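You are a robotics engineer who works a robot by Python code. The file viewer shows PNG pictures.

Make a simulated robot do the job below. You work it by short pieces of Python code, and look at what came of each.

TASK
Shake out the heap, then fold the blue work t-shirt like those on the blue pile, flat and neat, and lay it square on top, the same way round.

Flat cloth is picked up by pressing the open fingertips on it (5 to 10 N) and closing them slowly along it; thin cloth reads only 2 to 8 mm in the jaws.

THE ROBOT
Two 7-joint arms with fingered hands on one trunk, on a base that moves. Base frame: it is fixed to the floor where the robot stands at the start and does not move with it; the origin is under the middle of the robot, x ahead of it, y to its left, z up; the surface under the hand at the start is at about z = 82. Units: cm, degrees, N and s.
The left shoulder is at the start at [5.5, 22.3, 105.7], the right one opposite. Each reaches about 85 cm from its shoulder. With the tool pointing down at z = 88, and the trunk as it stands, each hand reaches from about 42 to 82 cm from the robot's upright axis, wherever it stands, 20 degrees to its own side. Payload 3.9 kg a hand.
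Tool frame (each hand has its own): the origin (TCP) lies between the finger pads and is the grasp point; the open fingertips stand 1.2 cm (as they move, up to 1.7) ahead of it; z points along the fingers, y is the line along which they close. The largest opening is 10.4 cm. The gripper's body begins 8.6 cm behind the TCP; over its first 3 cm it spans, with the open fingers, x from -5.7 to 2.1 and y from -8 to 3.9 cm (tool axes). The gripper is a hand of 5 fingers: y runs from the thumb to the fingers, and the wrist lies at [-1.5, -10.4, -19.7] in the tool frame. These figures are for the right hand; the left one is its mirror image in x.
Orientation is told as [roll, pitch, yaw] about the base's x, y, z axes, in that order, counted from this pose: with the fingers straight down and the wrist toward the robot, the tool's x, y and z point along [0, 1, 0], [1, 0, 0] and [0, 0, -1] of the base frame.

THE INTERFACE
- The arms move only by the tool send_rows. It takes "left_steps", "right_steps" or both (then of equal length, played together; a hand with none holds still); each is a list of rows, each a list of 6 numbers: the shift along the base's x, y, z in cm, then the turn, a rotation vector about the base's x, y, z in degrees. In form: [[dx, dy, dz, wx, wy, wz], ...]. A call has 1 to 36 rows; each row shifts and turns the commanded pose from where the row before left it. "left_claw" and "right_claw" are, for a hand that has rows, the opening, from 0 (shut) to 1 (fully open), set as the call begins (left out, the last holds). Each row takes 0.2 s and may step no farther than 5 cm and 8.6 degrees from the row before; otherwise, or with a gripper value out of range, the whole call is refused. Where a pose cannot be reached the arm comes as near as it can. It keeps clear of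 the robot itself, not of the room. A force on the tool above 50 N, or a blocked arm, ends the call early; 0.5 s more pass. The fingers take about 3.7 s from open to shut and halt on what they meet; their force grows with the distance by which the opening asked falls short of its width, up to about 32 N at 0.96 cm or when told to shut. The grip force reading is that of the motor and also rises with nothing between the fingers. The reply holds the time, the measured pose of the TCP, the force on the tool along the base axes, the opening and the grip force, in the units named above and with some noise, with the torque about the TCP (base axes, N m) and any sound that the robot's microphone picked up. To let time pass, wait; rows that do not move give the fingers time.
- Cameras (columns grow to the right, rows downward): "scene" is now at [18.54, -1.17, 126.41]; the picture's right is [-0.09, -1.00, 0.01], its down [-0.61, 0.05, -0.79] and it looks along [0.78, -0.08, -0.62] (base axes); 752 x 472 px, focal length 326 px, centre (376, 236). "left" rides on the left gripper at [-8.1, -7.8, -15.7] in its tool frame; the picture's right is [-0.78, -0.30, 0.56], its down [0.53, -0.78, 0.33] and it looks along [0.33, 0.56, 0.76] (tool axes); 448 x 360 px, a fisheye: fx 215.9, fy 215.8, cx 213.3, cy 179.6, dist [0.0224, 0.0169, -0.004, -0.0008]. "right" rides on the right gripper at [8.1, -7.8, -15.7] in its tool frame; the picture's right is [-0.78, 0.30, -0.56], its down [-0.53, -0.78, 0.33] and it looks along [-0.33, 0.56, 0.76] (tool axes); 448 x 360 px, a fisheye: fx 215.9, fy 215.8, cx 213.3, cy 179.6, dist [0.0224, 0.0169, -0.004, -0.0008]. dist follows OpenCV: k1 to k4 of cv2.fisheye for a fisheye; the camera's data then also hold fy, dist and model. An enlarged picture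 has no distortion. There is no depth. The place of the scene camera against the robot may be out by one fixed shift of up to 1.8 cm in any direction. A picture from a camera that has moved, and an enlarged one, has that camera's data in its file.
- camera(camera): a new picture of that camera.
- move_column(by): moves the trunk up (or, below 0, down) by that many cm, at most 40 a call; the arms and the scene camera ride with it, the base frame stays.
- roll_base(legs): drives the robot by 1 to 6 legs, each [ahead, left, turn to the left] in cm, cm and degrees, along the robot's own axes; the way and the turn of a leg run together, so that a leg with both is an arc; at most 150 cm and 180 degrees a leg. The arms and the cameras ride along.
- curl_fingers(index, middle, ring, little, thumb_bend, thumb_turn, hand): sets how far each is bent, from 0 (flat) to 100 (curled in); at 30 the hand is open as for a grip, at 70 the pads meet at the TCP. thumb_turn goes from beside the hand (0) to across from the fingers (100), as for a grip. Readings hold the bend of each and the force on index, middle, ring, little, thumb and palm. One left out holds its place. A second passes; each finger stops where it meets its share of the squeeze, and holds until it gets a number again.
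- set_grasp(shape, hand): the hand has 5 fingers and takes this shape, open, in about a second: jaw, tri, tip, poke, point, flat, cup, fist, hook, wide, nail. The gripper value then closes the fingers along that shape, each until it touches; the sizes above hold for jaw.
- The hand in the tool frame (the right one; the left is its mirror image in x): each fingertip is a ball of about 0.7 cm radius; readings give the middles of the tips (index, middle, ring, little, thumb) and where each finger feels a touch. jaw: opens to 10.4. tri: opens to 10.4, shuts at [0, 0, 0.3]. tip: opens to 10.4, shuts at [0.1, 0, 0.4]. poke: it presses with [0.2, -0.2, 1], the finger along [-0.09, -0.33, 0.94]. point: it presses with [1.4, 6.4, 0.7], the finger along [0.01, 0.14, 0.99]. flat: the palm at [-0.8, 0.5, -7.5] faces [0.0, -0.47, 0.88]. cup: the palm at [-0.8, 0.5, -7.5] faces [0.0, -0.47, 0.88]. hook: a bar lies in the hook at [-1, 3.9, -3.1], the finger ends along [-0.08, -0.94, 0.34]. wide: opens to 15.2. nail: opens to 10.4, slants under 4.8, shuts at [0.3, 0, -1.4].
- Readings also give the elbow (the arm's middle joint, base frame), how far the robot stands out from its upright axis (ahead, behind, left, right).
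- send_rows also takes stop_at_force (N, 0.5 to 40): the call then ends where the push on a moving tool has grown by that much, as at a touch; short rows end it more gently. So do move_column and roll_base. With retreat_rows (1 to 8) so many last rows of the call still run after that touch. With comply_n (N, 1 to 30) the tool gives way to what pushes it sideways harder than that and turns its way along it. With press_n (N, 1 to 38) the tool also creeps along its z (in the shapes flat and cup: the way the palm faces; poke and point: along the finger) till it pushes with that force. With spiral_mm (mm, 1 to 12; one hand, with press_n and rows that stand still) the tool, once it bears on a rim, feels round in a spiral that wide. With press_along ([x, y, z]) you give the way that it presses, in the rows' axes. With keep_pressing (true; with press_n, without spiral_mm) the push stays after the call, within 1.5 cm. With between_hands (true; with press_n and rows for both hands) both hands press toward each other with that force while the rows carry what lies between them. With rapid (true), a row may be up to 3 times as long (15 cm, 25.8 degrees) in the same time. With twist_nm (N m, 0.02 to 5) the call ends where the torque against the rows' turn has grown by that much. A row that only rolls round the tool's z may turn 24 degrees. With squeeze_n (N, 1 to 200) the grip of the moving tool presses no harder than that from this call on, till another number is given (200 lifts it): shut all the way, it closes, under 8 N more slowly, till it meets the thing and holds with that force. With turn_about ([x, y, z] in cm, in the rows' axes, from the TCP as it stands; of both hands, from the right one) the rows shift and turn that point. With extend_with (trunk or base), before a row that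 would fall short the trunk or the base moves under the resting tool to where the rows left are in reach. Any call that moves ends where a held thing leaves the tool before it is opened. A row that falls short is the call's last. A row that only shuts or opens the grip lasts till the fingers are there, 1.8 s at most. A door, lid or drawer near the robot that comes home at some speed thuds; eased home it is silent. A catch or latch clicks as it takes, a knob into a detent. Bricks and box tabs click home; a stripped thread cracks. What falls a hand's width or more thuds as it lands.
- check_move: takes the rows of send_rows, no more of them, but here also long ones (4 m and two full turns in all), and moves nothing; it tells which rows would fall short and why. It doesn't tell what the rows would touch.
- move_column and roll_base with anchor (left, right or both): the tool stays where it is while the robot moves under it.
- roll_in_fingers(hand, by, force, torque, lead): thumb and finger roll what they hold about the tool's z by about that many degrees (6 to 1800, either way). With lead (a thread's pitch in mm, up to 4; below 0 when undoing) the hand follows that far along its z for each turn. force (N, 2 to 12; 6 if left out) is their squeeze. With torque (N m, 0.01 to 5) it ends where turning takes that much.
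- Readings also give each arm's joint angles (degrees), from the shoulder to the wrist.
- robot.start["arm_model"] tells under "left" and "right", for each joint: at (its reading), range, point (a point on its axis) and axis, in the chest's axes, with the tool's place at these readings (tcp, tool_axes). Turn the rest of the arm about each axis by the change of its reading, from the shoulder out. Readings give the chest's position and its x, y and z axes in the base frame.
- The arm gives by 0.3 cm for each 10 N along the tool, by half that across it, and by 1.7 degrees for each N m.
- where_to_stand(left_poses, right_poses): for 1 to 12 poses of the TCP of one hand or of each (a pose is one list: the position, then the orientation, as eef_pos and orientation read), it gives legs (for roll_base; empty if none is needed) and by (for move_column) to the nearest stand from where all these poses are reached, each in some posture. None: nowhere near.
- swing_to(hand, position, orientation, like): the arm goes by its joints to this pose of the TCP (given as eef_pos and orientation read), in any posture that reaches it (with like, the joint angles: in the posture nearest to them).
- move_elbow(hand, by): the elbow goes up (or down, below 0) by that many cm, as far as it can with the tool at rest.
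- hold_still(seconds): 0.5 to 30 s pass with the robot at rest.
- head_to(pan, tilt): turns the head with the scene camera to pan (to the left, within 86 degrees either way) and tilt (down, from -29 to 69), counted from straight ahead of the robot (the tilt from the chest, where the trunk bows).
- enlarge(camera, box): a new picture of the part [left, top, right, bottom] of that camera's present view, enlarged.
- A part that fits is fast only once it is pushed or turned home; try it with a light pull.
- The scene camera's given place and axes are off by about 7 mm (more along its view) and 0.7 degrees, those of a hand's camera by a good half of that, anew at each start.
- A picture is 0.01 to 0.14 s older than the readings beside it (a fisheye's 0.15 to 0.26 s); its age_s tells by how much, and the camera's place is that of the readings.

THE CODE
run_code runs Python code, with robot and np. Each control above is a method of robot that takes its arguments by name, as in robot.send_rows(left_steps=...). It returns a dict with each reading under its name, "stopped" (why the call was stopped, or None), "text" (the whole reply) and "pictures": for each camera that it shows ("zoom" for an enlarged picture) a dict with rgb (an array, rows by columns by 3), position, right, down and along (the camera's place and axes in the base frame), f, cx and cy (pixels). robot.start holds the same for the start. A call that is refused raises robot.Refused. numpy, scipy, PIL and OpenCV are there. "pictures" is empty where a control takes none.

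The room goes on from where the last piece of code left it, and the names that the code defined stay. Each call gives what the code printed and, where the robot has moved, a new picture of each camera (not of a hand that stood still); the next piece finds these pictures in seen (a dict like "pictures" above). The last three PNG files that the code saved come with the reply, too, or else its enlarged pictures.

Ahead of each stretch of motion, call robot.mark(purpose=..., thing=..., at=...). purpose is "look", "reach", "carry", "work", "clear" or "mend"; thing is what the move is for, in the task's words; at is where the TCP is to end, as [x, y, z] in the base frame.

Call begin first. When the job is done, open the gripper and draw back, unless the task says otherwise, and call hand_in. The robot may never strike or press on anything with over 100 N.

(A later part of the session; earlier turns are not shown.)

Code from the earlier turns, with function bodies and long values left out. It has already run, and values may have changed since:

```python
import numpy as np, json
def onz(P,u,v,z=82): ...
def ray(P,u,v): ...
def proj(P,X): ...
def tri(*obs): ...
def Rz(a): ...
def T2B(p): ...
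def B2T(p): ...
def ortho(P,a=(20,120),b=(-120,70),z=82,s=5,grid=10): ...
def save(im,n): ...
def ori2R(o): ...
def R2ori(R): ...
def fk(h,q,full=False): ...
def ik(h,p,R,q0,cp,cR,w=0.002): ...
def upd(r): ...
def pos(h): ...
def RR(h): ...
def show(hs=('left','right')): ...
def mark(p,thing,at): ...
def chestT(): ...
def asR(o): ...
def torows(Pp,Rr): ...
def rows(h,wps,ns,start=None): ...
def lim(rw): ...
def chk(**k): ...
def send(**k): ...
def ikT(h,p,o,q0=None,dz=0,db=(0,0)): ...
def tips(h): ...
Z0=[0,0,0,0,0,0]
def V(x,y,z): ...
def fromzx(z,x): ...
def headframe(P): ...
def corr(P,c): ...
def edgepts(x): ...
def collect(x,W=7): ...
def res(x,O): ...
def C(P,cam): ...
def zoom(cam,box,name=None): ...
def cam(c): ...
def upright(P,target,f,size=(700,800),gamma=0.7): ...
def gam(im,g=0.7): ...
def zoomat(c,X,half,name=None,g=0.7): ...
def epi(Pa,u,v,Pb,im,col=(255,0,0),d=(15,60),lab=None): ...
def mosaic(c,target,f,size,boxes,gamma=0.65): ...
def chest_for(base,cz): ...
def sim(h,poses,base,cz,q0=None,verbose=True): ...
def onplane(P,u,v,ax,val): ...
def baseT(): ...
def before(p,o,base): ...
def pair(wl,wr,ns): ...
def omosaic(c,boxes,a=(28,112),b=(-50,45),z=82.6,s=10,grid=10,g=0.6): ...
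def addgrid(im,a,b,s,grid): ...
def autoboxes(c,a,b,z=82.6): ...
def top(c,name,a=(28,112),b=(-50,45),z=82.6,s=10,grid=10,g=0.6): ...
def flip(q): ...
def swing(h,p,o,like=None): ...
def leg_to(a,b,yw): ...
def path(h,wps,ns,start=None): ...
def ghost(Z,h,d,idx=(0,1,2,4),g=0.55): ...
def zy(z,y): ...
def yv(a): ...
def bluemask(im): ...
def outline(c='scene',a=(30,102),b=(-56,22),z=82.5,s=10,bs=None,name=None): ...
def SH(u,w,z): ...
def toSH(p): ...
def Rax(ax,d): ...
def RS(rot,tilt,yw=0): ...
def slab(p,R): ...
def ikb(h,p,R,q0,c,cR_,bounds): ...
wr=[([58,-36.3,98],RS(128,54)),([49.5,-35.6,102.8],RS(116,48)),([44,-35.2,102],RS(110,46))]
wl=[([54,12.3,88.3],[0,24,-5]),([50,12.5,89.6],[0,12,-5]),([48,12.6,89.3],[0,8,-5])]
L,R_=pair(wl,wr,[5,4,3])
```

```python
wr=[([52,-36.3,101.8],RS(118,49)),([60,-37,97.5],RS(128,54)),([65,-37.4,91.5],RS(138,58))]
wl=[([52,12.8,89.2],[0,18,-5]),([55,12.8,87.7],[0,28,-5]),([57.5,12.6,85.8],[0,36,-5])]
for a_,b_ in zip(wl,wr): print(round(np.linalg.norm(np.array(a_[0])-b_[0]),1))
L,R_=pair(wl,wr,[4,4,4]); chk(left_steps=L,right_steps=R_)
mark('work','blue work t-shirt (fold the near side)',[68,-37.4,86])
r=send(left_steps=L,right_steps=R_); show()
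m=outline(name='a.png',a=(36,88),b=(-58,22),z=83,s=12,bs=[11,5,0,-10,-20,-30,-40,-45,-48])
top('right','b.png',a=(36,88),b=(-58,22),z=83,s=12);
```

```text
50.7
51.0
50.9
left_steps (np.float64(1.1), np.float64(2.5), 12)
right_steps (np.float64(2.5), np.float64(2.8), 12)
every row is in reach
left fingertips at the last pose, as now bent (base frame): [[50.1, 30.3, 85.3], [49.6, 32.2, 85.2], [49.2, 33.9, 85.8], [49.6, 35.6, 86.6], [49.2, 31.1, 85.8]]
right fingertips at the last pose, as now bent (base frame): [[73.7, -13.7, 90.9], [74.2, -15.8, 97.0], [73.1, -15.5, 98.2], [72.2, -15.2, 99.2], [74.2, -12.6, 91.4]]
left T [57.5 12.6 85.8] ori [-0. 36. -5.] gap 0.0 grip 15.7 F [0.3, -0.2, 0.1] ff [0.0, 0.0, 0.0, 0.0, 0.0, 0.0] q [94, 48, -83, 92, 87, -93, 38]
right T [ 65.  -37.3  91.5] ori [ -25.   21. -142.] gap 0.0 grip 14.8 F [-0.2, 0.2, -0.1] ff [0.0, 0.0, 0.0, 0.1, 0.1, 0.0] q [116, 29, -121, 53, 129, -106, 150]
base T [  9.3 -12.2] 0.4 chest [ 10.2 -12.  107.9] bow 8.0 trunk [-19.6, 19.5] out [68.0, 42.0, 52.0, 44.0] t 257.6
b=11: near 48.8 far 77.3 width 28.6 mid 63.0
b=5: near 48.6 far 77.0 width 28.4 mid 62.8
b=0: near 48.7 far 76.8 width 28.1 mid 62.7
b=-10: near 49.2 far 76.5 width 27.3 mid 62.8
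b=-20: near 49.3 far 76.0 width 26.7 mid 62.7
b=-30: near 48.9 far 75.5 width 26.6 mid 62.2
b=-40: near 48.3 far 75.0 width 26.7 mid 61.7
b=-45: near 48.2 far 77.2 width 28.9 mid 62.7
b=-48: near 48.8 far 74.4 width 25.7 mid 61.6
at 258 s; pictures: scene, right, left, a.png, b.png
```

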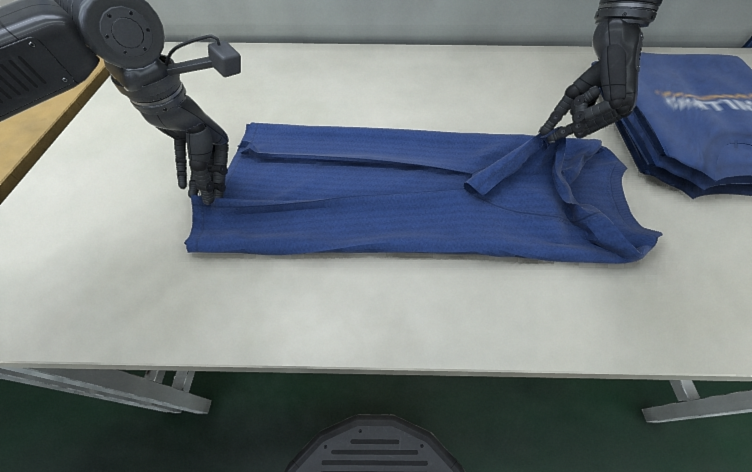

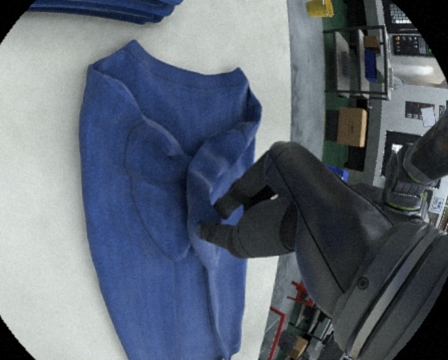

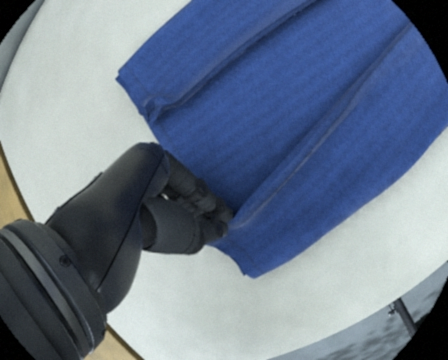

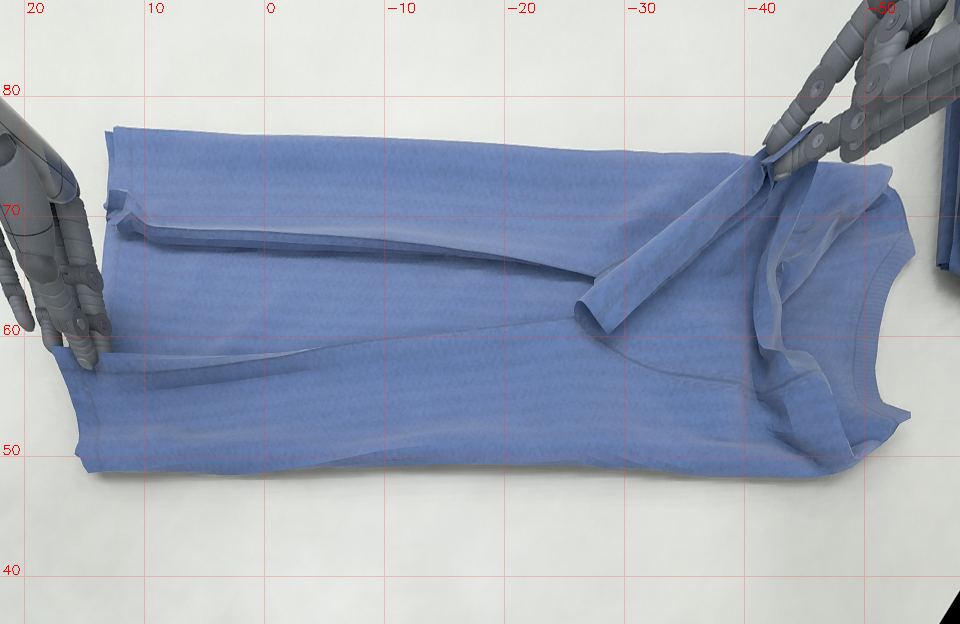

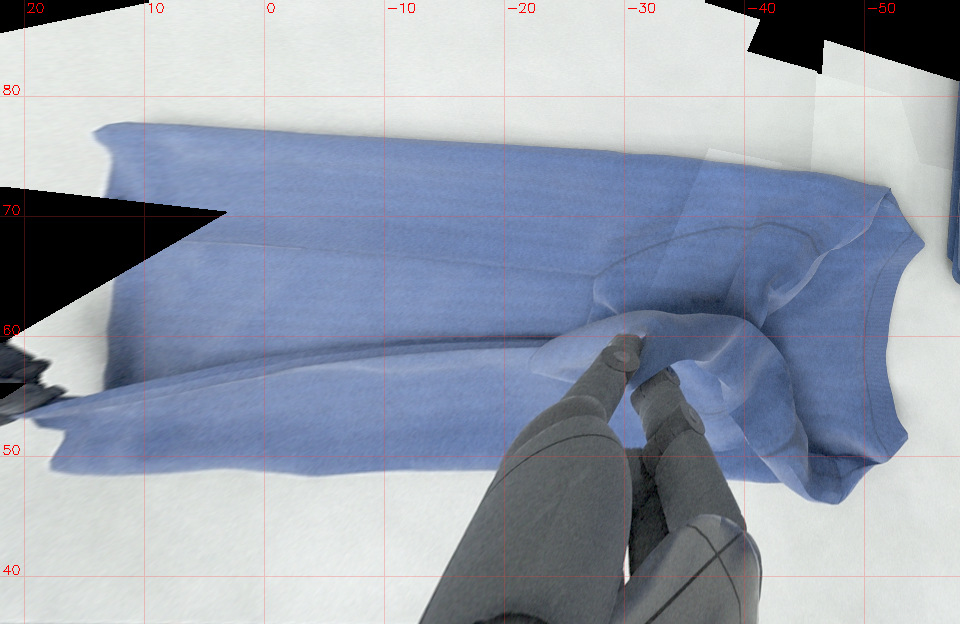

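```python
wr=[([67.3,-38,88.5],RS(143,60)),([68.8,-38.5,85.6],RS(147,60))]
wl=[([57.8,12.2,85.2],[0,38,-5]),([58,11.9,84.6],[0,40,-5])]
L,R_=pair(wl,wr,[3,3]); chk(left_steps=L,right_steps=R_)
r=send(left_steps=L,right_steps=R_); show()
Zs=zoomat('scene',[60,-38,85],75,'a.png',0.55)
r=send(left_steps=[Z0]*5,right_steps=[Z0]*5,left_claw=0.2,right_claw=0.25); show()
Zs=zoomat('scene',[60,-38,85],75,'b.png',0.55)
Zl=zoomat('left',pos('left'),60); Zr=zoomat('right',pos('right'),60)
save(np.hstack([gam(Zl['rgb'],.55),gam(Zr['rgb'],.55)]),'c.png')
```

```text
left_steps (np.float64(0.3), np.float64(0.8), 6)
right_steps (np.float64(1.4), np.float64(1.8), 6)
every row is in reach
left fingertips at the last pose, as now bent (base frame): [[50.8, 29.8, 84.2], [50.3, 31.8, 84.0], [49.9, 33.4, 84.6], [50.4, 35.1, 85.4], [50.1, 30.7, 84.7]]
right fingertips at the last pose, as now bent (base frame): [[77.6, -13.5, 85.1], [78.2, -15.4, 91.2], [77.2, -14.8, 92.5], [76.5, -14.3, 93.5], [78.3, -12.5, 85.5]]
left T [58.  12.  84.6] ori [ 0. 40. -5.] gap 0.0 grip 15.3 F [0.0, 0.3, -0.3] ff [0.1, 0.1, 0.0, 0.0, 0.0, 0.0] q [93, 44, -84, 86, 88, -95, 37]
right T [ 68.9 -38.6  85.6] ori [ -26.   16. -151.] gap 0.0 grip 14.8 F [-0.5, 0.4, -0.2] ff [0.1, 0.0, 0.0, 0.0, 0.1, 0.0] q [101, 11, -143, 11, 148, -115, 136]
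base T [  9.3 -12.2] 0.4 chest [ 10.2 -12.  108. ] bow 8.0 trunk [-19.6, 19.5] out [73.0, 42.0, 50.0, 36.0] t 259.8
left T [58.1 12.  84.6] ori [ 0. 40. -5.] gap 2.07 grip 0.1 F [-0.2, 0.3, 0.7] ff [0.0, 0.0, 0.0, 0.1, 0.0, 0.0] q [93, 44, -84, 86, 88, -95, 37]
right T [ 68.9 -38.6  85.6] ori [ -26.   16. -151.] gap 2.74 grip 0.1 F [-0.1, 0.3, -0.1] ff [0.0, 0.1, 0.0, 0.1, 0.0, 0.0] q [100, 10, -143, 9, 147, -116, 136]
base T [  9.3 -12.2] 0.4 chest [ 10.2 -12.  108. ] bow 8.0 trunk [-19.6, 19.5] out [73.0, 42.0, 50.0, 35.0] t 262.6
at 263 s; pictures: scene, right, left, a.png, b.png, c.png
```

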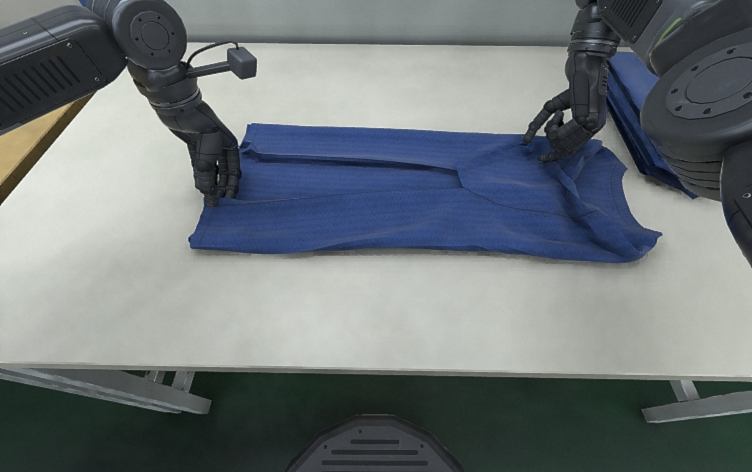

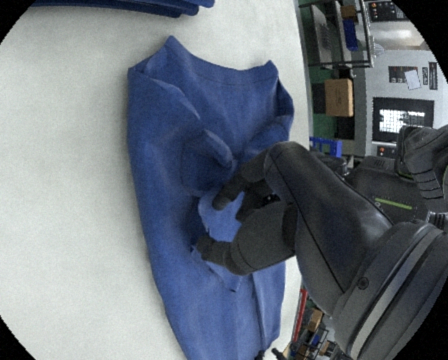

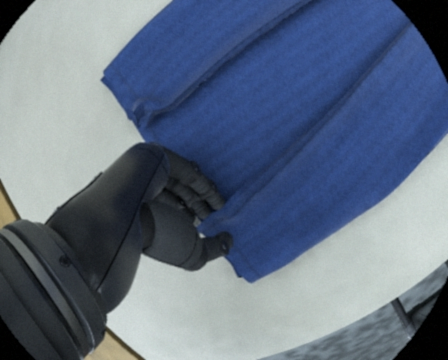

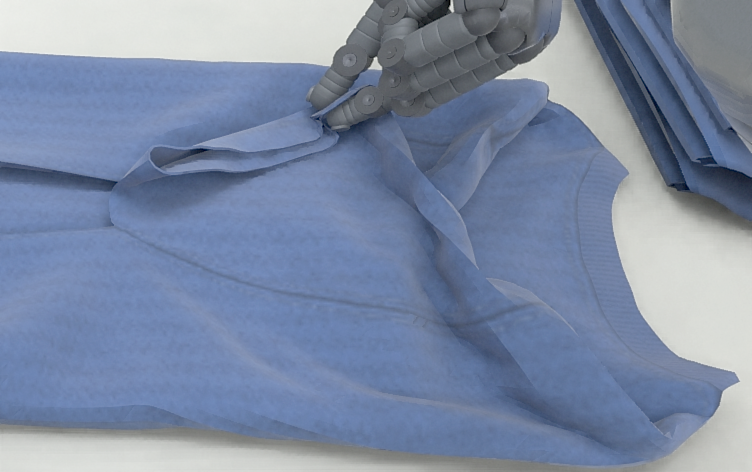

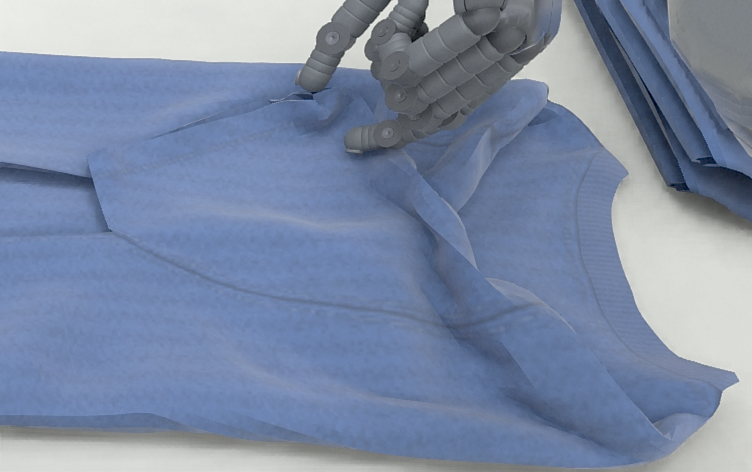

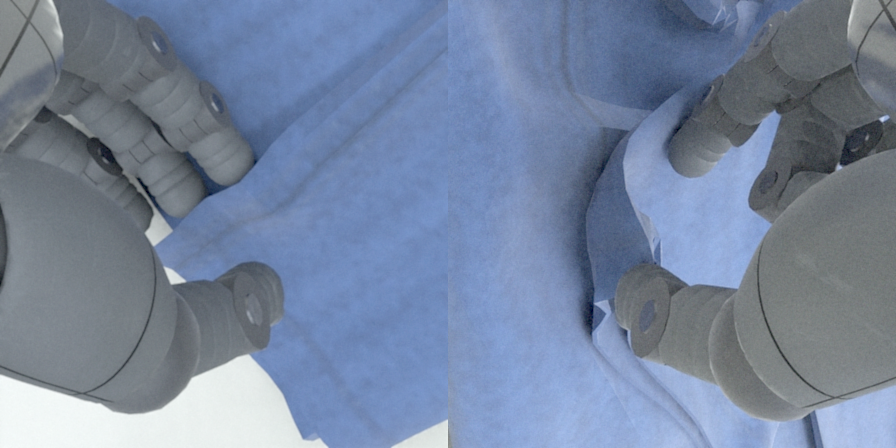

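```python
mark('clear','blue work t-shirt',[55,-45,100])
wr=[([68,-38.6,90],RS(143,60)),([62,-44,100],RS(100,70)),([54,-52,102],RS(35,85))]
wl=[([58.8,12,87],[0,36,-5]),([60,8,98],[0,15,-12]),([63,0,104],[0,-5,-25])]
L,R_=pair(wl,wr,[3,7,9]); chk(left_steps=L,right_steps=R_)
r=send(left_steps=L,right_steps=R_); show()
m=outline(name='a.png',a=(36,88),b=(-60,22),z=83,s=12,bs=[11,5,0,-10,-20,-30,-40,-45,-48])
top('right','b.png',a=(36,88),b=(-60,22),z=83,s=12); top('left','c.png',a=(36,88),b=(-60,22),z=83,s=12);
```

```text
left_steps (np.float64(2.0), np.float64(3.2), 19)
right_steps (np.float64(2.1), np.float64(7.4), 19)
every row is in reach
left fingertips at the last pose, as now bent (base frame): [[61.1, 20.3, 103.8], [61.1, 22.0, 103.8], [61.3, 23.7, 104.2], [61.6, 25.2, 105.4], [57.5, 21.2, 103.6]]
right fingertips at the last pose, as now bent (base frame): [[70.1, -31.4, 101.5], [67.7, -32.1, 106.8], [67.0, -33.6, 107.4], [66.7, -34.7, 108.0], [66.2, -30.4, 101.8]]
left T [ 62.9  -0.1 104. ] ori [  0.  -5. -25.] gap 2.04 grip 0.1 F [0.3, 0.2, 0.0] ff [0.0, 0.0, 0.0, 0.0, 0.0, 0.1] q [106, 42, -71, 104, 76, -79, 38]
right T [ 53.8 -52.1 102. ] ori [  4.   3. -35.] gap 2.74 grip 0.1 F [0.0, 0.8, -0.2] ff [0.0, 0.1, 0.0, 0.0, 0.0, 0.1] q [147, 77, -116, 116, 78, -92, 71]
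base T [  9.3 -12.2] 0.4 chest [ 10.1 -12.1 107.9] bow 8.0 trunk [-19.6, 19.5] out [60.0, 42.0, 50.0, 61.0] t 267.3
b=11: near 49.2 far 77.2 width 28.0 mid 63.2
b=5: near 48.8 far 76.9 width 28.2 mid 62.8
b=0: near 49.0 far 76.7 width 27.7 mid 62.8
b=-10: near 49.9 far 76.6 width 26.7 mid 63.2
b=-20: near 50.0 far 76.2 width 26.2 mid 63.1
b=-30: near 49.6 far 75.7 width 26.1 mid 62.6
b=-40: near 48.6 far 75.2 width 26.7 mid 61.9
b=-45: near 48.4 far 74.8 width 26.4 mid 61.6
b=-48: near 48.8 far 74.6 width 25.8 mid 61.7
at 267 s; pictures: scene, right, left, a.png, b.png, c.png
```

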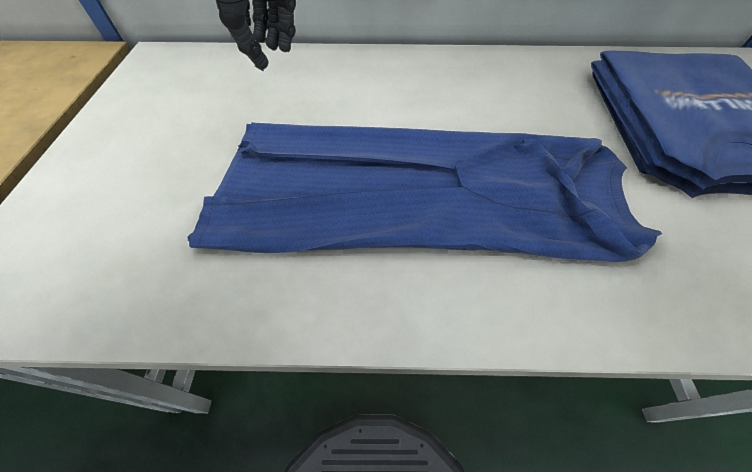

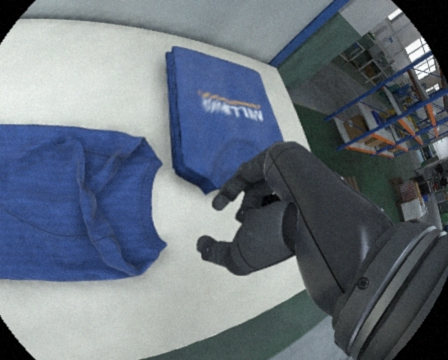

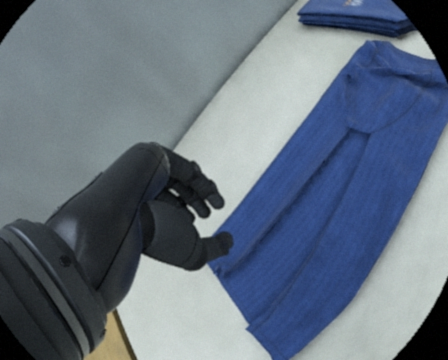

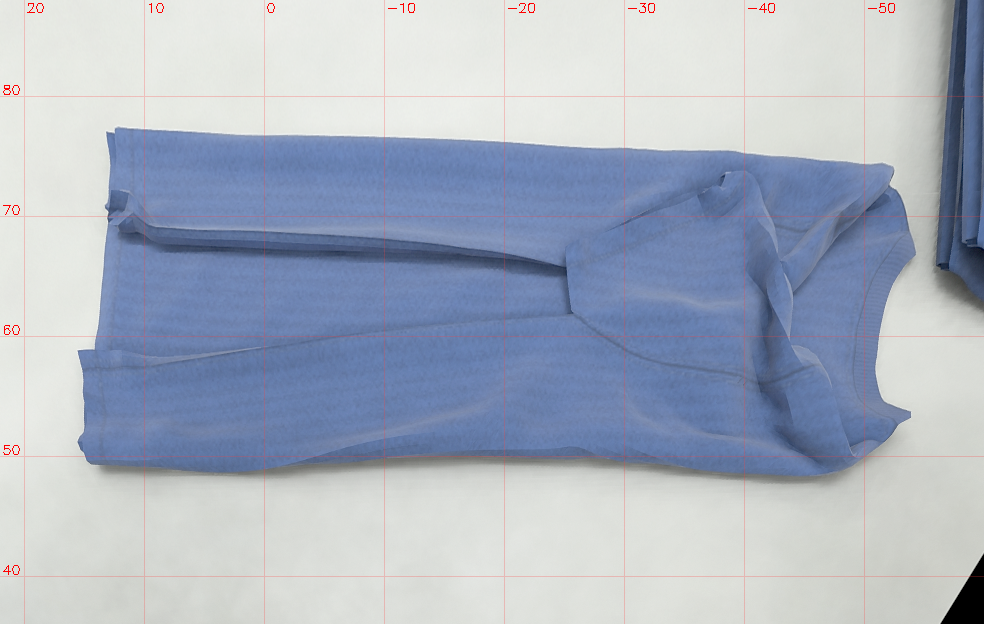

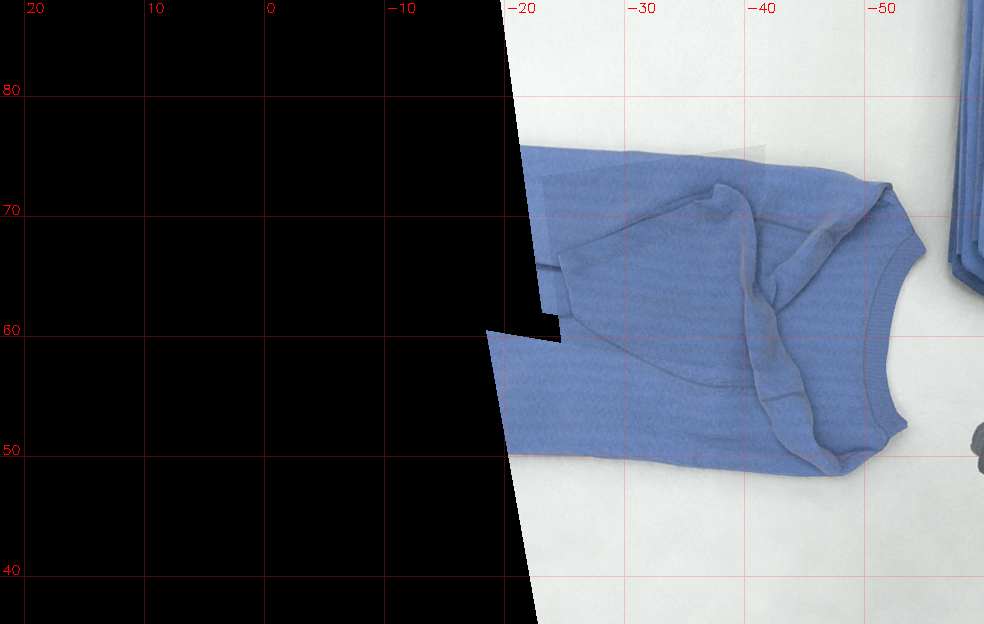

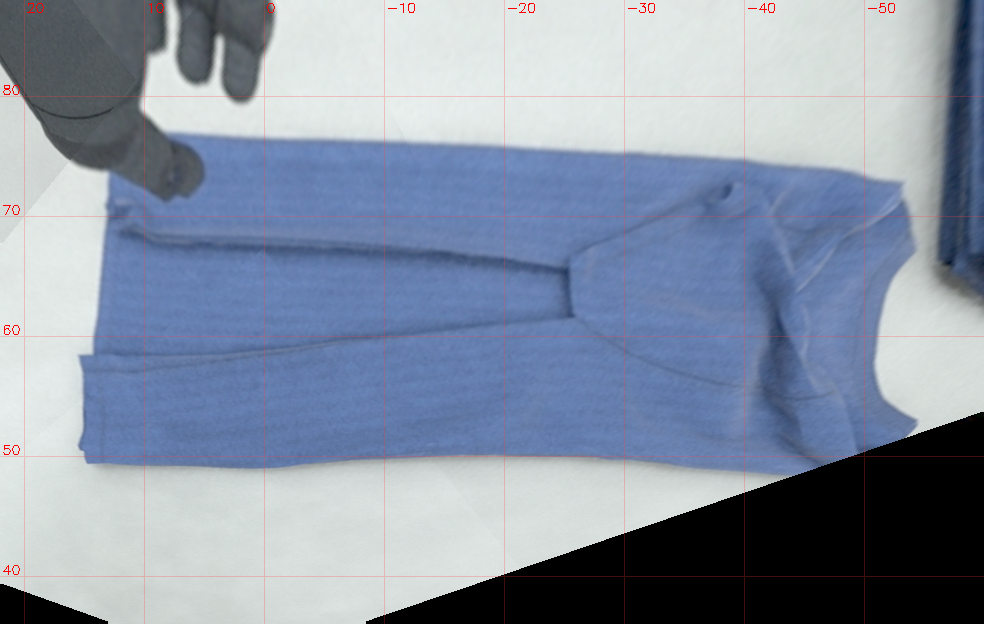

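```python
Zs=zoomat('scene',[59,-44,84],50,'a.png',0.55); Zr=zoomat('right',[59,-44,84],75); Ur=upright(Zr,[59,-44,84],1000,(800,700),0.55); save(Ur['rgb'],'b.png')
kw=dict(a=(54,102),b=(-92,-50),z=88.2,s=12,grid=5,g=0.6); save(np.hstack([top('scene',None,**kw),top('right',None,**kw)]),'c.png')
qL=[90,40,-80,85,60,-60,40]; qR=[75,30,-70,105,50,-85,70]
for A in [(3,20,-25),(5,26,-35),(5,32,-45)]:
    print(A)
    sim('left',[([75.5,12.5,83.3],[0,0,-80]),([75.5,0,107],[0,0,-80])],A,108,q0=qL); sim('right',[([50.5,14.2,83.3],[0,0,-45]),([50,1.5,107],[0,0,-45])],A,108,q0=qR)
    A2=(A[0]+3,A[1]-39,A[2])
    sim('left',[([74,-50,85],[0,10,-80]),([72,-51,83.3],[0,0,-75])],A2,108,q0=qL); sim('right',[([48.5,-48.5,85],[0,20,-55]),([50,-49.5,83.3],[0,0,-80])],A2,108,q0=qR)
```

```text
(3, 20, -25)
  left [76. 12. 83.] [ 83.  29. -60.  45.  92. -70. -48.] 0.0 elbow [ 50.  39. 101.]
  left [ 76.   0. 107.] [113.   3. -60.   7.  89. -79. -48.] 2.4 elbow [ 46.  24. 117.]
  right [50. 14. 83.] [  82.  -13.  -83.   84.   37. -112.  105.] 0.0 elbow [30. -7. 99.]
  right [ 50.   2. 107.] [ 116.    6.  -77.   88.   70. -112.   94.] 0.0 elbow [ 26. -17. 118.]
  left [ 74 -50  85] [ 96. -10. -78.   7.  95. -61. -42.] 3.5 elbow [ 46. -21. 107.]
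  left [ 72. -51.  83.] [ 93. -10. -76.   7.  97. -55. -41.] 0.7 elbow [ 46. -21. 105.]
  right [ 48. -48.  85.] [  80.   26.  -67.   98.   58. -108.   92.] 0.0 elbow [ 23. -65.  99.]
  right [ 50. -50.  83.] [  93.   18.  -91.   95.   56. -112.  127.] 0.0 elbow [ 27. -62. 104.]
(5, 26, -35)
  left [76. 12. 83.] [ 80.  44. -64.  62.  92. -64. -34.] 0.0 elbow [ 54.  45. 101.]
  left [ 76.   0. 107.] [114.   8. -54.   7.  80. -82. -44.] 0.6 elbow [ 49.  26. 117.]
  right [50. 14. 83.] [  80.  -13.  -82.   88.   34. -109.   98.] 0.0 elbow [27. -5. 98.]
  right [ 50.   2. 107.] [ 110.    2.  -69.   86.   61. -112.   82.] 0.0 elbow [ 23. -13. 115.]
  left [ 74 -50  85] [ 96.  -4. -81.   7.  97. -62. -37.] 2.4 elbow [ 49. -20. 107.]
  left [ 72. -51.  83.] [ 92.   3. -82.  23.  95. -53. -25.] 0.0 elbow [ 52. -17. 104.]
  right [ 48. -48.  85.] [  82.   20.  -69.   90.   57. -103.   80.] 0.0 elbow [ 19. -60. 100.]
  right [ 50. -50.  83.] [  85.   14.  -81.   90.   43. -112.  111.] 0.0 elbow [ 22. -57. 100.]
(5, 32, -45)
  left [76. 12. 83.] [ 79.  53. -65.  67.  92. -61. -27.] 0.0 elbow [ 57.  47. 101.]
  left [ 76.   0. 107.] [114.  14. -57.   8.  80. -81. -40.] 0.2 elbow [ 51.  27. 117.]
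  right [50. 14. 83.] [  81.  -15.  -83.   83.   35. -101.   89.] 0.0 elbow [22. -1. 99.]
  right [ 50.   2. 107.] [ 105.   -6.  -61.   76.   51. -108.   67.] 0.0 elbow [ 19.  -7. 112.]
  left [ 74 -50  85] [ 96.   3. -79.   7.  93. -61. -34.] 2.5 elbow [ 51. -19. 107.]
  left [ 72. -51.  83.] [ 92.   8. -79.  19.  92. -53. -23.] 0.0 elbow [ 52. -16. 105.]
  right [ 48. -48.  85.] [ 86.  10. -70.  72.  56. -96.  66.] 0.0 elbow [ 16. -52. 101.]
  right [ 50. -50.  83.] [  84.    4.  -77.   75.   36. -104.   96.] 0.0 elbow [ 18. -50. 100.]
at 267 s; pictures: a.png, b.png, c.png
```

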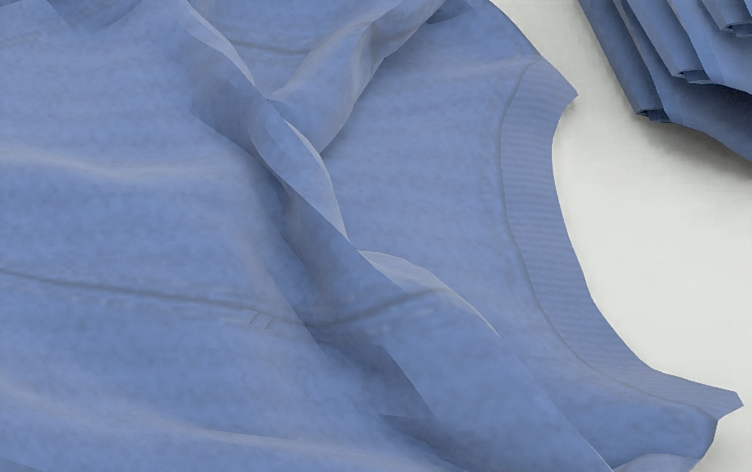

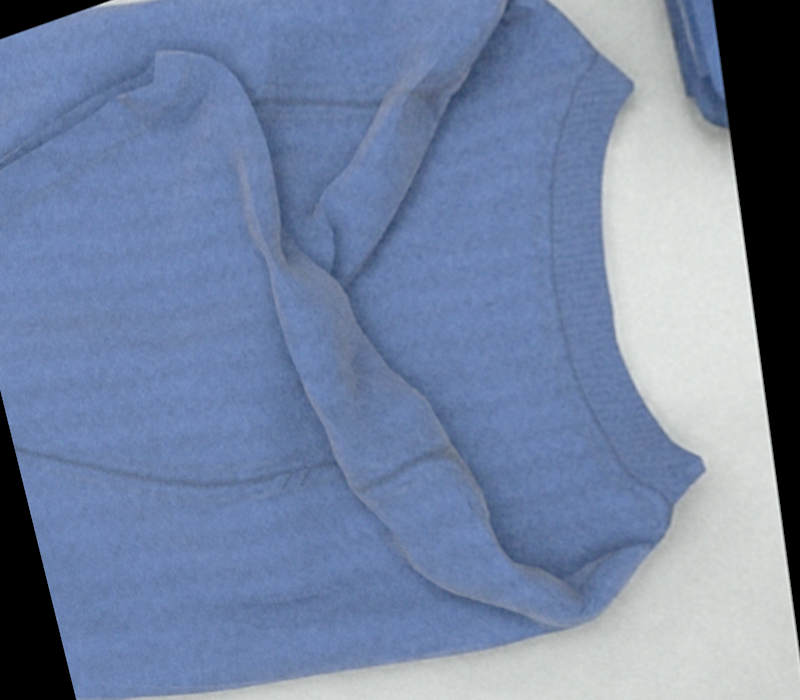

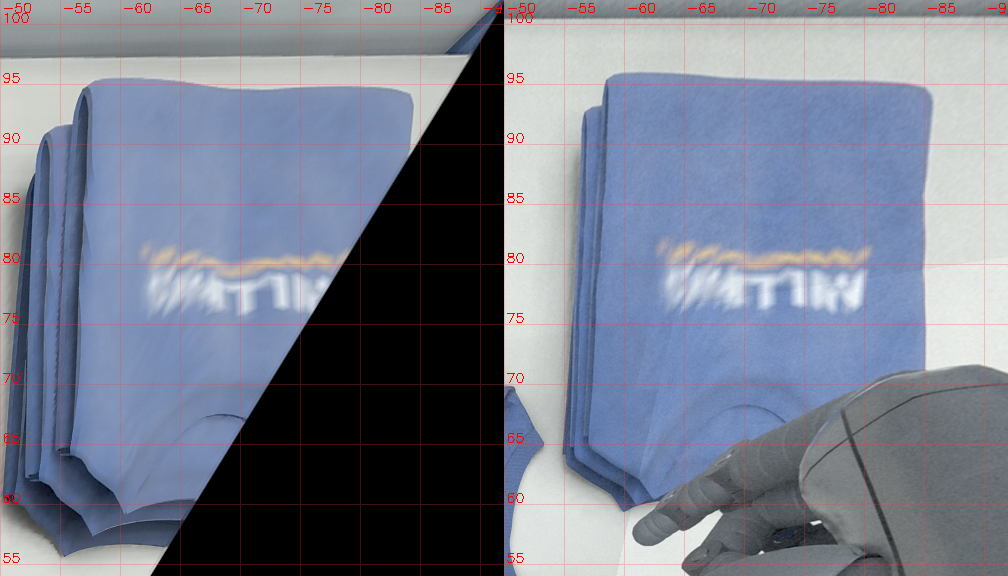

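```python
import inspect
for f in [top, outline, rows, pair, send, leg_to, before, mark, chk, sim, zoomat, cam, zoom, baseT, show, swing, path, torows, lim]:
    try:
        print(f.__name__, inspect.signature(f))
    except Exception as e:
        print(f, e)
show()
P=cam('scene')
print(type(P), P.keys() if isinstance(P,dict) else None)
```

```text
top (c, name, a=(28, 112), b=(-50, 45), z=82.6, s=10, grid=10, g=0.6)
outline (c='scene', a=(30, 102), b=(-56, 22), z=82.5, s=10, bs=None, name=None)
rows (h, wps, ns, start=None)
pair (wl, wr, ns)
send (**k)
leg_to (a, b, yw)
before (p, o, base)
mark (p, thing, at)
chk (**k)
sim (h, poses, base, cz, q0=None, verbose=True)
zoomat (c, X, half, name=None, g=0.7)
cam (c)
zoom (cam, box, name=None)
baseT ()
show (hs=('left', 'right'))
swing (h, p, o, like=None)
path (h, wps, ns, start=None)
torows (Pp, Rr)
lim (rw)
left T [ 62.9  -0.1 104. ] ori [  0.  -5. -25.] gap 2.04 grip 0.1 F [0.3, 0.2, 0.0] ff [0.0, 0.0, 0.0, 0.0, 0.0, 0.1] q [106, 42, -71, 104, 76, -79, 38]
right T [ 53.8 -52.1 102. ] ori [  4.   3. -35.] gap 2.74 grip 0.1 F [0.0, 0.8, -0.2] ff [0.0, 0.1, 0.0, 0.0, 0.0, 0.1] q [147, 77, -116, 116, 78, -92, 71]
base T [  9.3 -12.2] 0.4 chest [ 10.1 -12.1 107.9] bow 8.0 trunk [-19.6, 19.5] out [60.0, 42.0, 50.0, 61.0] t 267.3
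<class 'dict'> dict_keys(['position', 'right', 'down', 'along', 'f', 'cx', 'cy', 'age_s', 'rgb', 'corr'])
at 267 s; pictures: none, as the robot has not moved
```

```python
top('scene','top1.png',a=(30,105),b=(-95,30),z=82.6,s=9)
from PIL import Image
Image.fromarray(cam('scene')['rgb']).resize((1504,944)).save('sc.png')
```

```text
at 267 s; pictures: top1.png, sc.png
```

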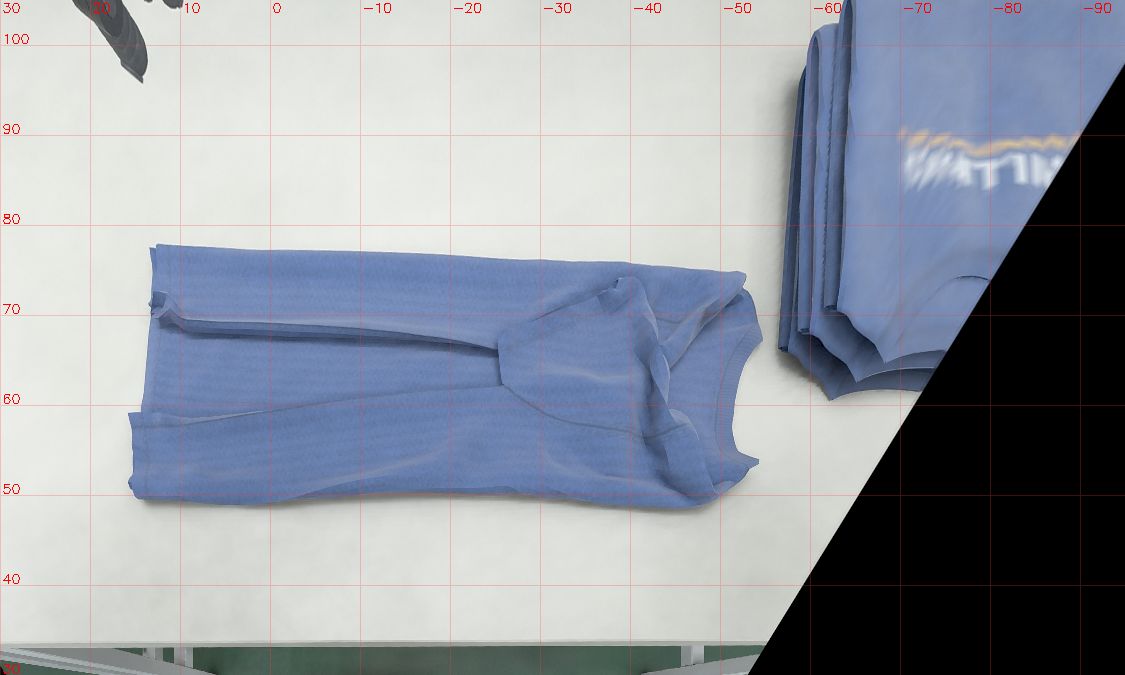

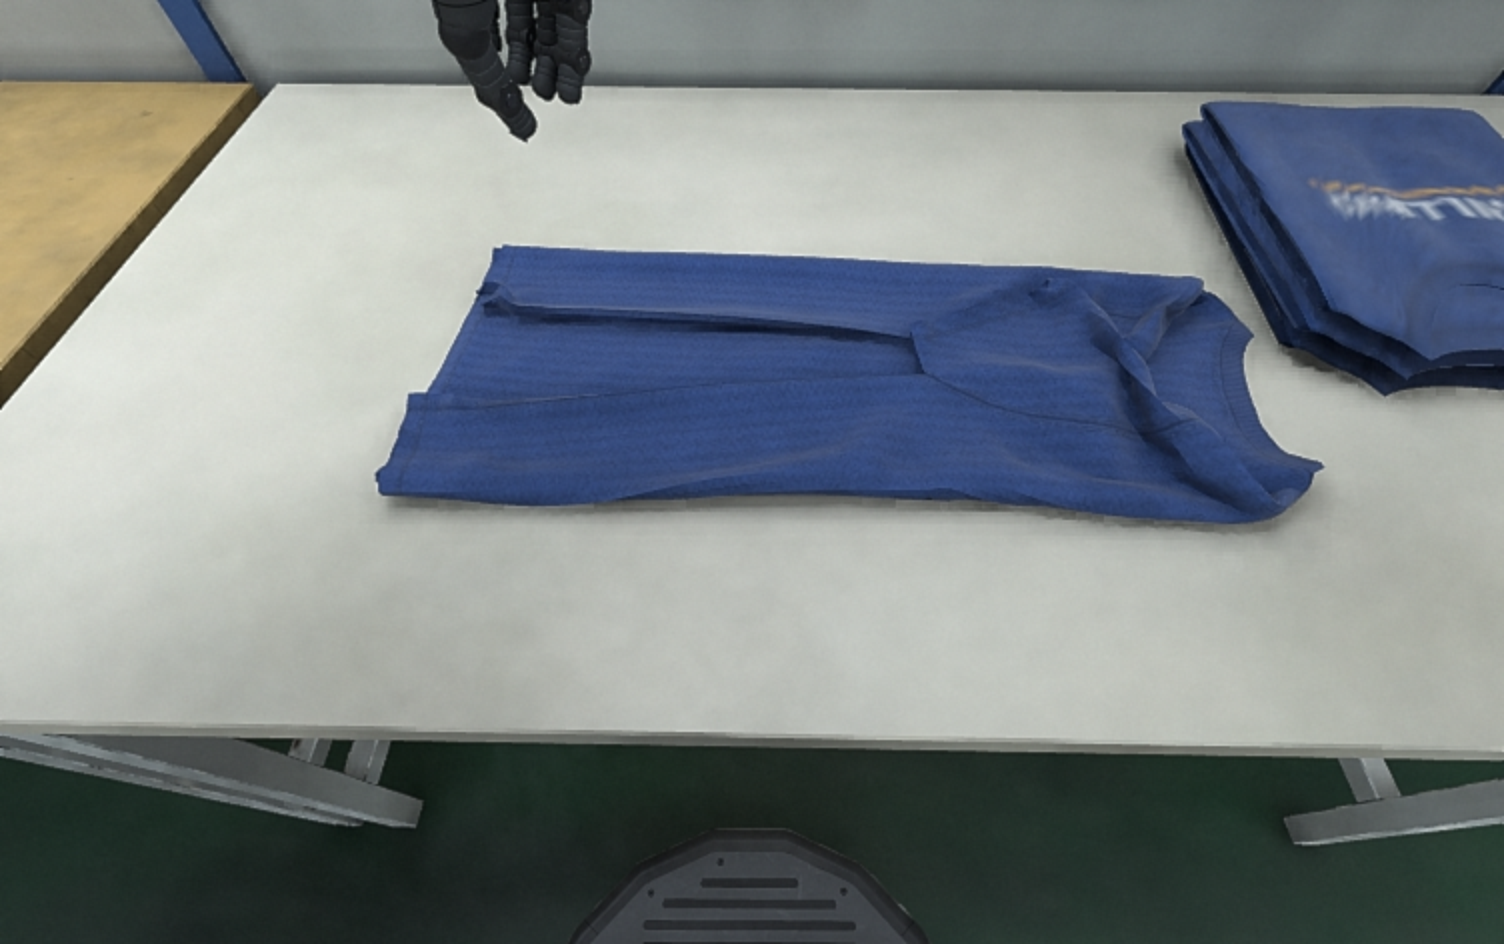

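```python
Zs=zoomat('scene',(60,-44,83),18,'z1.png')
Zr=zoomat('right',(60,-44,83),18,'z2.png')
Zl=zoomat('left',(60,-44,83),18,'z3.png')
print(Zs['position'],Zr['position'],Zl['position'])
print(B2T(Zs['position']),B2T(Zr['position']),B2T(Zl['position']))
```

```text
[ 28.04  -3.01 122.45] [ 63.67 -22.38 118.64] [ 49.29  13.74 119.3 ]
[ 25.4  -12.24 122.45] [ 52.48 -42.44 118.64] [ 51.04  -3.59 119.3 ]
at 267 s; pictures: z1.png, z2.png, z3.png
```

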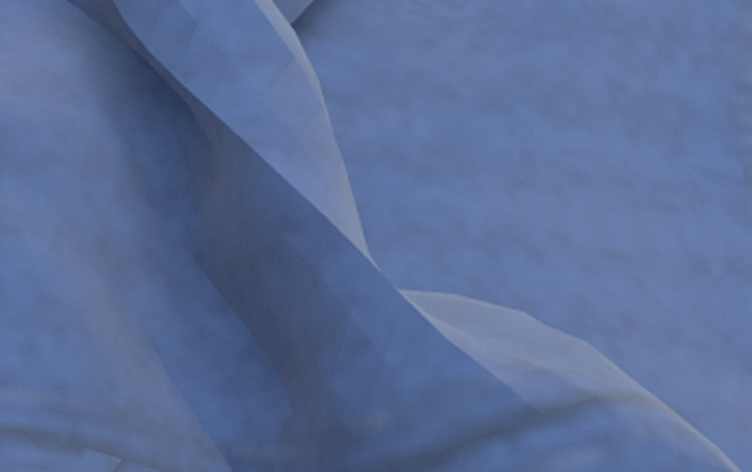

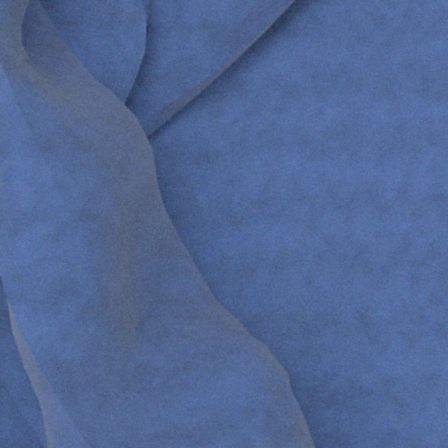

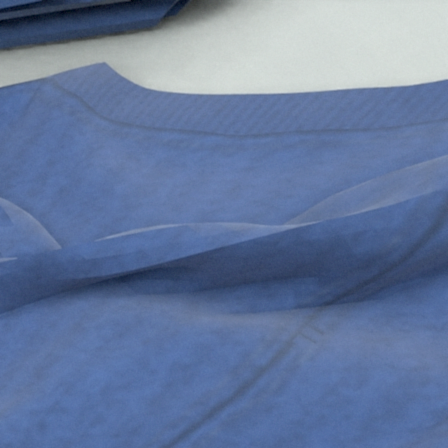

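```python
Zs=zoomat('scene',(60,-44,83),70,'z1.png')
Zr=zoomat('right',(60,-44,83),110,'z2.png')
Zl=zoomat('left',(60,-44,83),70,'z3.png')
```

```text
at 267 s; pictures: z1.png, z2.png, z3.png
```

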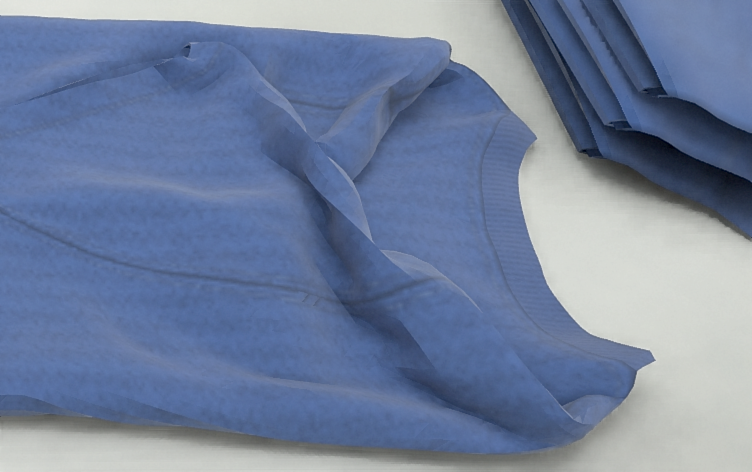

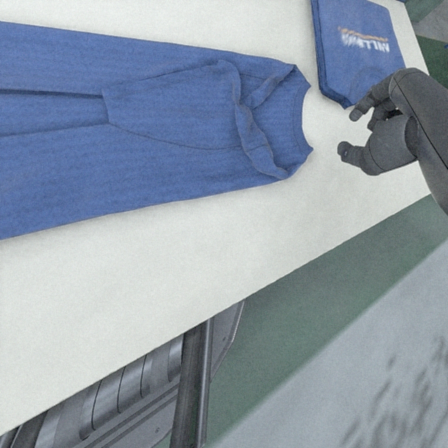

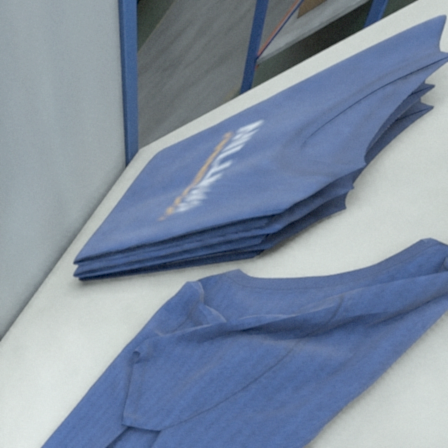

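```python
Zs=zoomat('scene',(58,-44,84),45,'z1.png')
Zr=zoomat('right',(59,-44,84),62,None)
Zl=zoomat('left',(59,-44,84),42,None)
def big(Z,name,k=2,g=0.7):
    im=np.array(gam(Z['rgb'],g)); im=Image.fromarray(im).resize((im.shape[1]*k,im.shape[0]*k),Image.BICUBIC); im.save(name)
big(Zr,'z2.png'); big(Zl,'z3.png')
```

```text
at 267 s; pictures: z1.png, z2.png, z3.png
```

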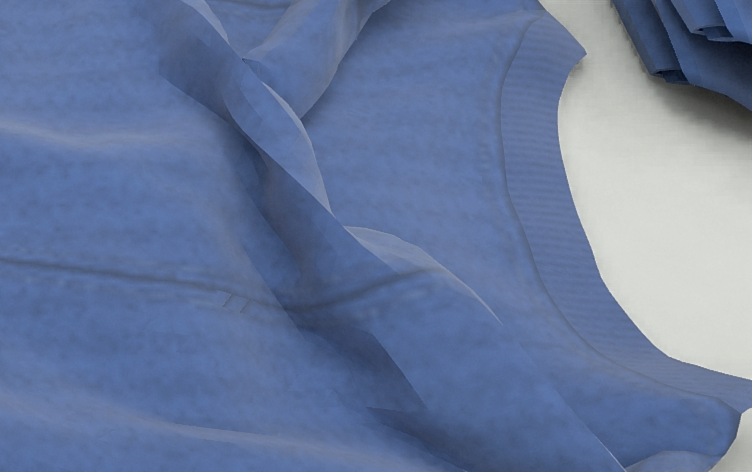

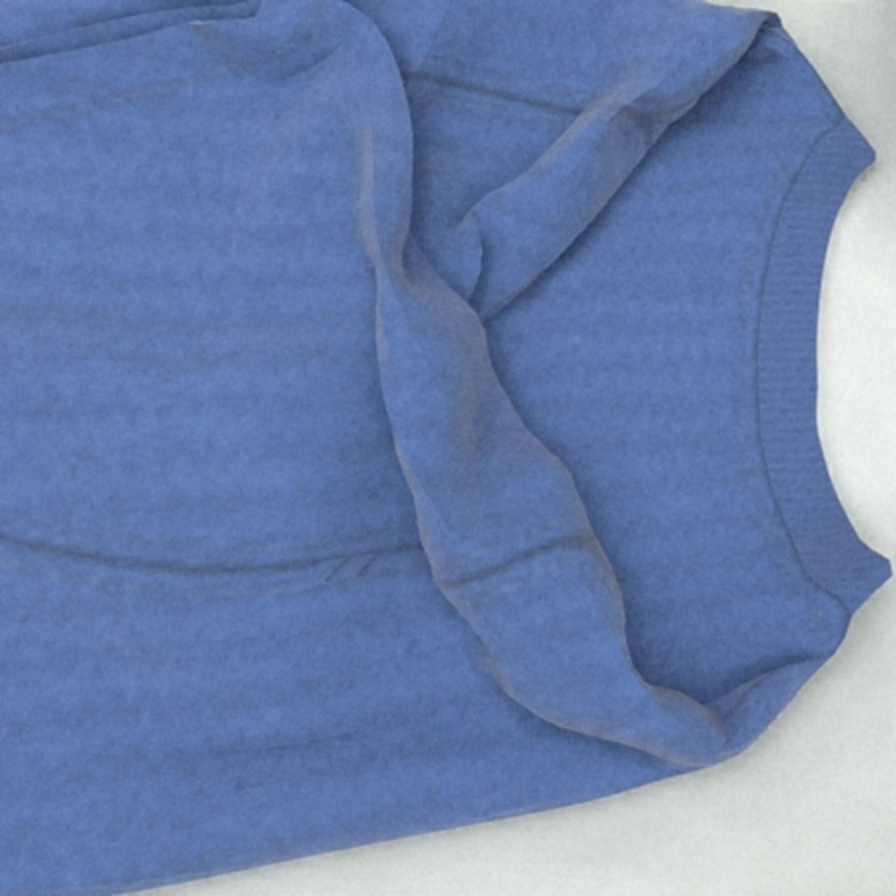

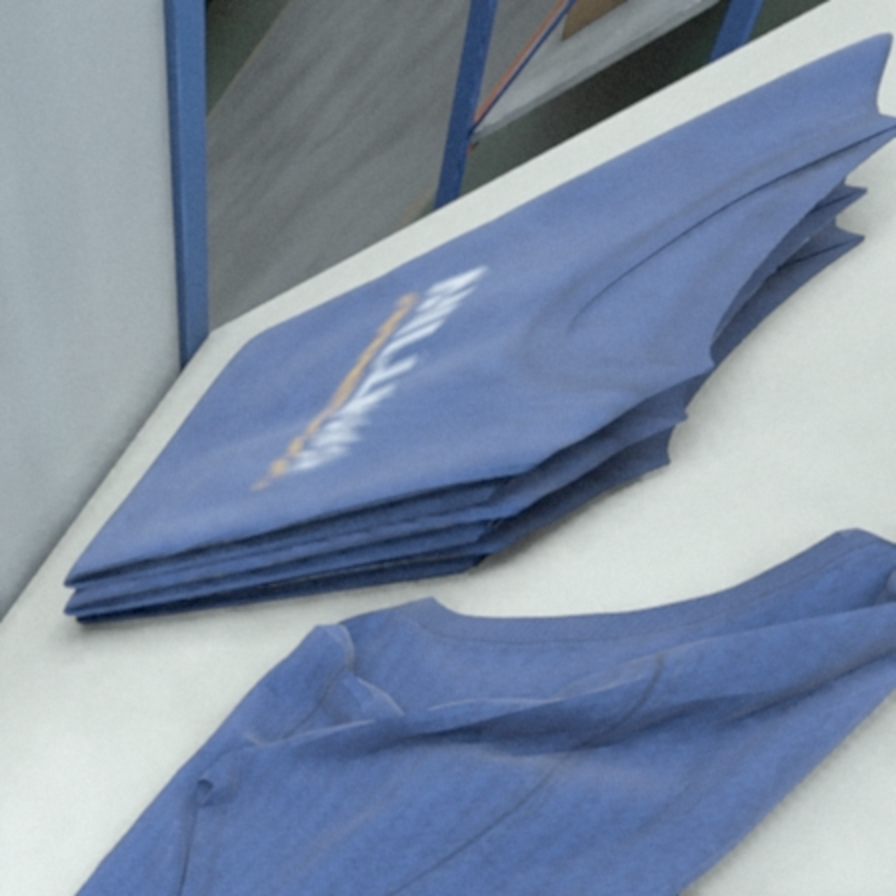

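```python
def t(*o):
    X,e=tri(*o); print(B2T(X).round(1),e)
t((Zs,440,268),(Zr,595/2,540/2))
t((Zs,440,268),(Zl,665/2,655/2))
t((Zr,595/2,540/2),(Zl,665/2,655/2))
t((Zs,300,305),(Zr,445/2,585/2))
t((Zs,300,305),(Zl,595/2,742/2))
t((Zr,445/2,585/2),(Zl,595/2,742/2))
t((Zs,236,302),(Zr,350/2,568/2))
t((Zr,445/2,585/2),(Zl,665/2,655/2))
t((Zr,445/2,585/2),(Zs,440,268))
t((Zr,445/2,585/2),(Zs,400,272))
t((Zr,445/2,585/2),(Zl,655/2,680/2))
```

```text
[ 55.3 -44.5  85.4] [0.53, 0.53]
[ 54.8 -43.2  86.5] [0.03, 0.03]
[ 55.  -44.9  85.2] [0.0, 0.0]
[ 54.9 -41.1  84.2] [0.49, 0.49]
[ 55.1 -40.6  84.4] [0.02, 0.02]
[ 54.9 -41.4  83.6] [0.28, 0.28]
[ 55.5 -39.3  83.8] [0.13, 0.13]
[ 54.5 -41.5  88. ] [0.17, 0.17]
[ 54.  -41.8  87.9] [0.4, 0.4]
[ 54.3 -41.6  87. ] [0.1, 0.1]
[ 54.5 -41.5  86.8] [0.05, 0.05]
at 267 s; pictures: none, as the robot has not moved
```

```python
o=[0,0,12]
rw=rows('right',[((55.2,-39,93),[1,1,0]),((55.0,-37.3,86.6),o)],[7,5])
chk(right_steps=rw)
sim('right',[((55.2,-39,93),[1,1,0]),((55,-37.3,85.3),o),((56.5,-49,84.8),o)],baseT(),108);
```

```text
right_steps (np.float64(2.8), np.float64(5.1), 12)
every row is in reach
right fingertips at the last pose, as now bent (base frame): [[66.0, -15.6, 86.2], [64.4, -17.6, 91.4], [65.0, -19.1, 92.1], [65.5, -20.1, 92.8], [62.5, -17.7, 86.3]]
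  right [ 55. -39.  93.] [ 134.   70. -119.  128.   71.  -67.   63.] 0.0 elbow [ 26. -64. 114.]
  right [ 55. -37.  85.] [ 124.   70. -125.  129.   58.  -53.   59.] 0.0 elbow [ 27. -64. 112.]
  right [ 56. -49.  85.] [ 125.   84. -125.  116.   73.  -48.   27.] 0.0 elbow [ 20. -67. 109.]
at 267 s; pictures: scene
```

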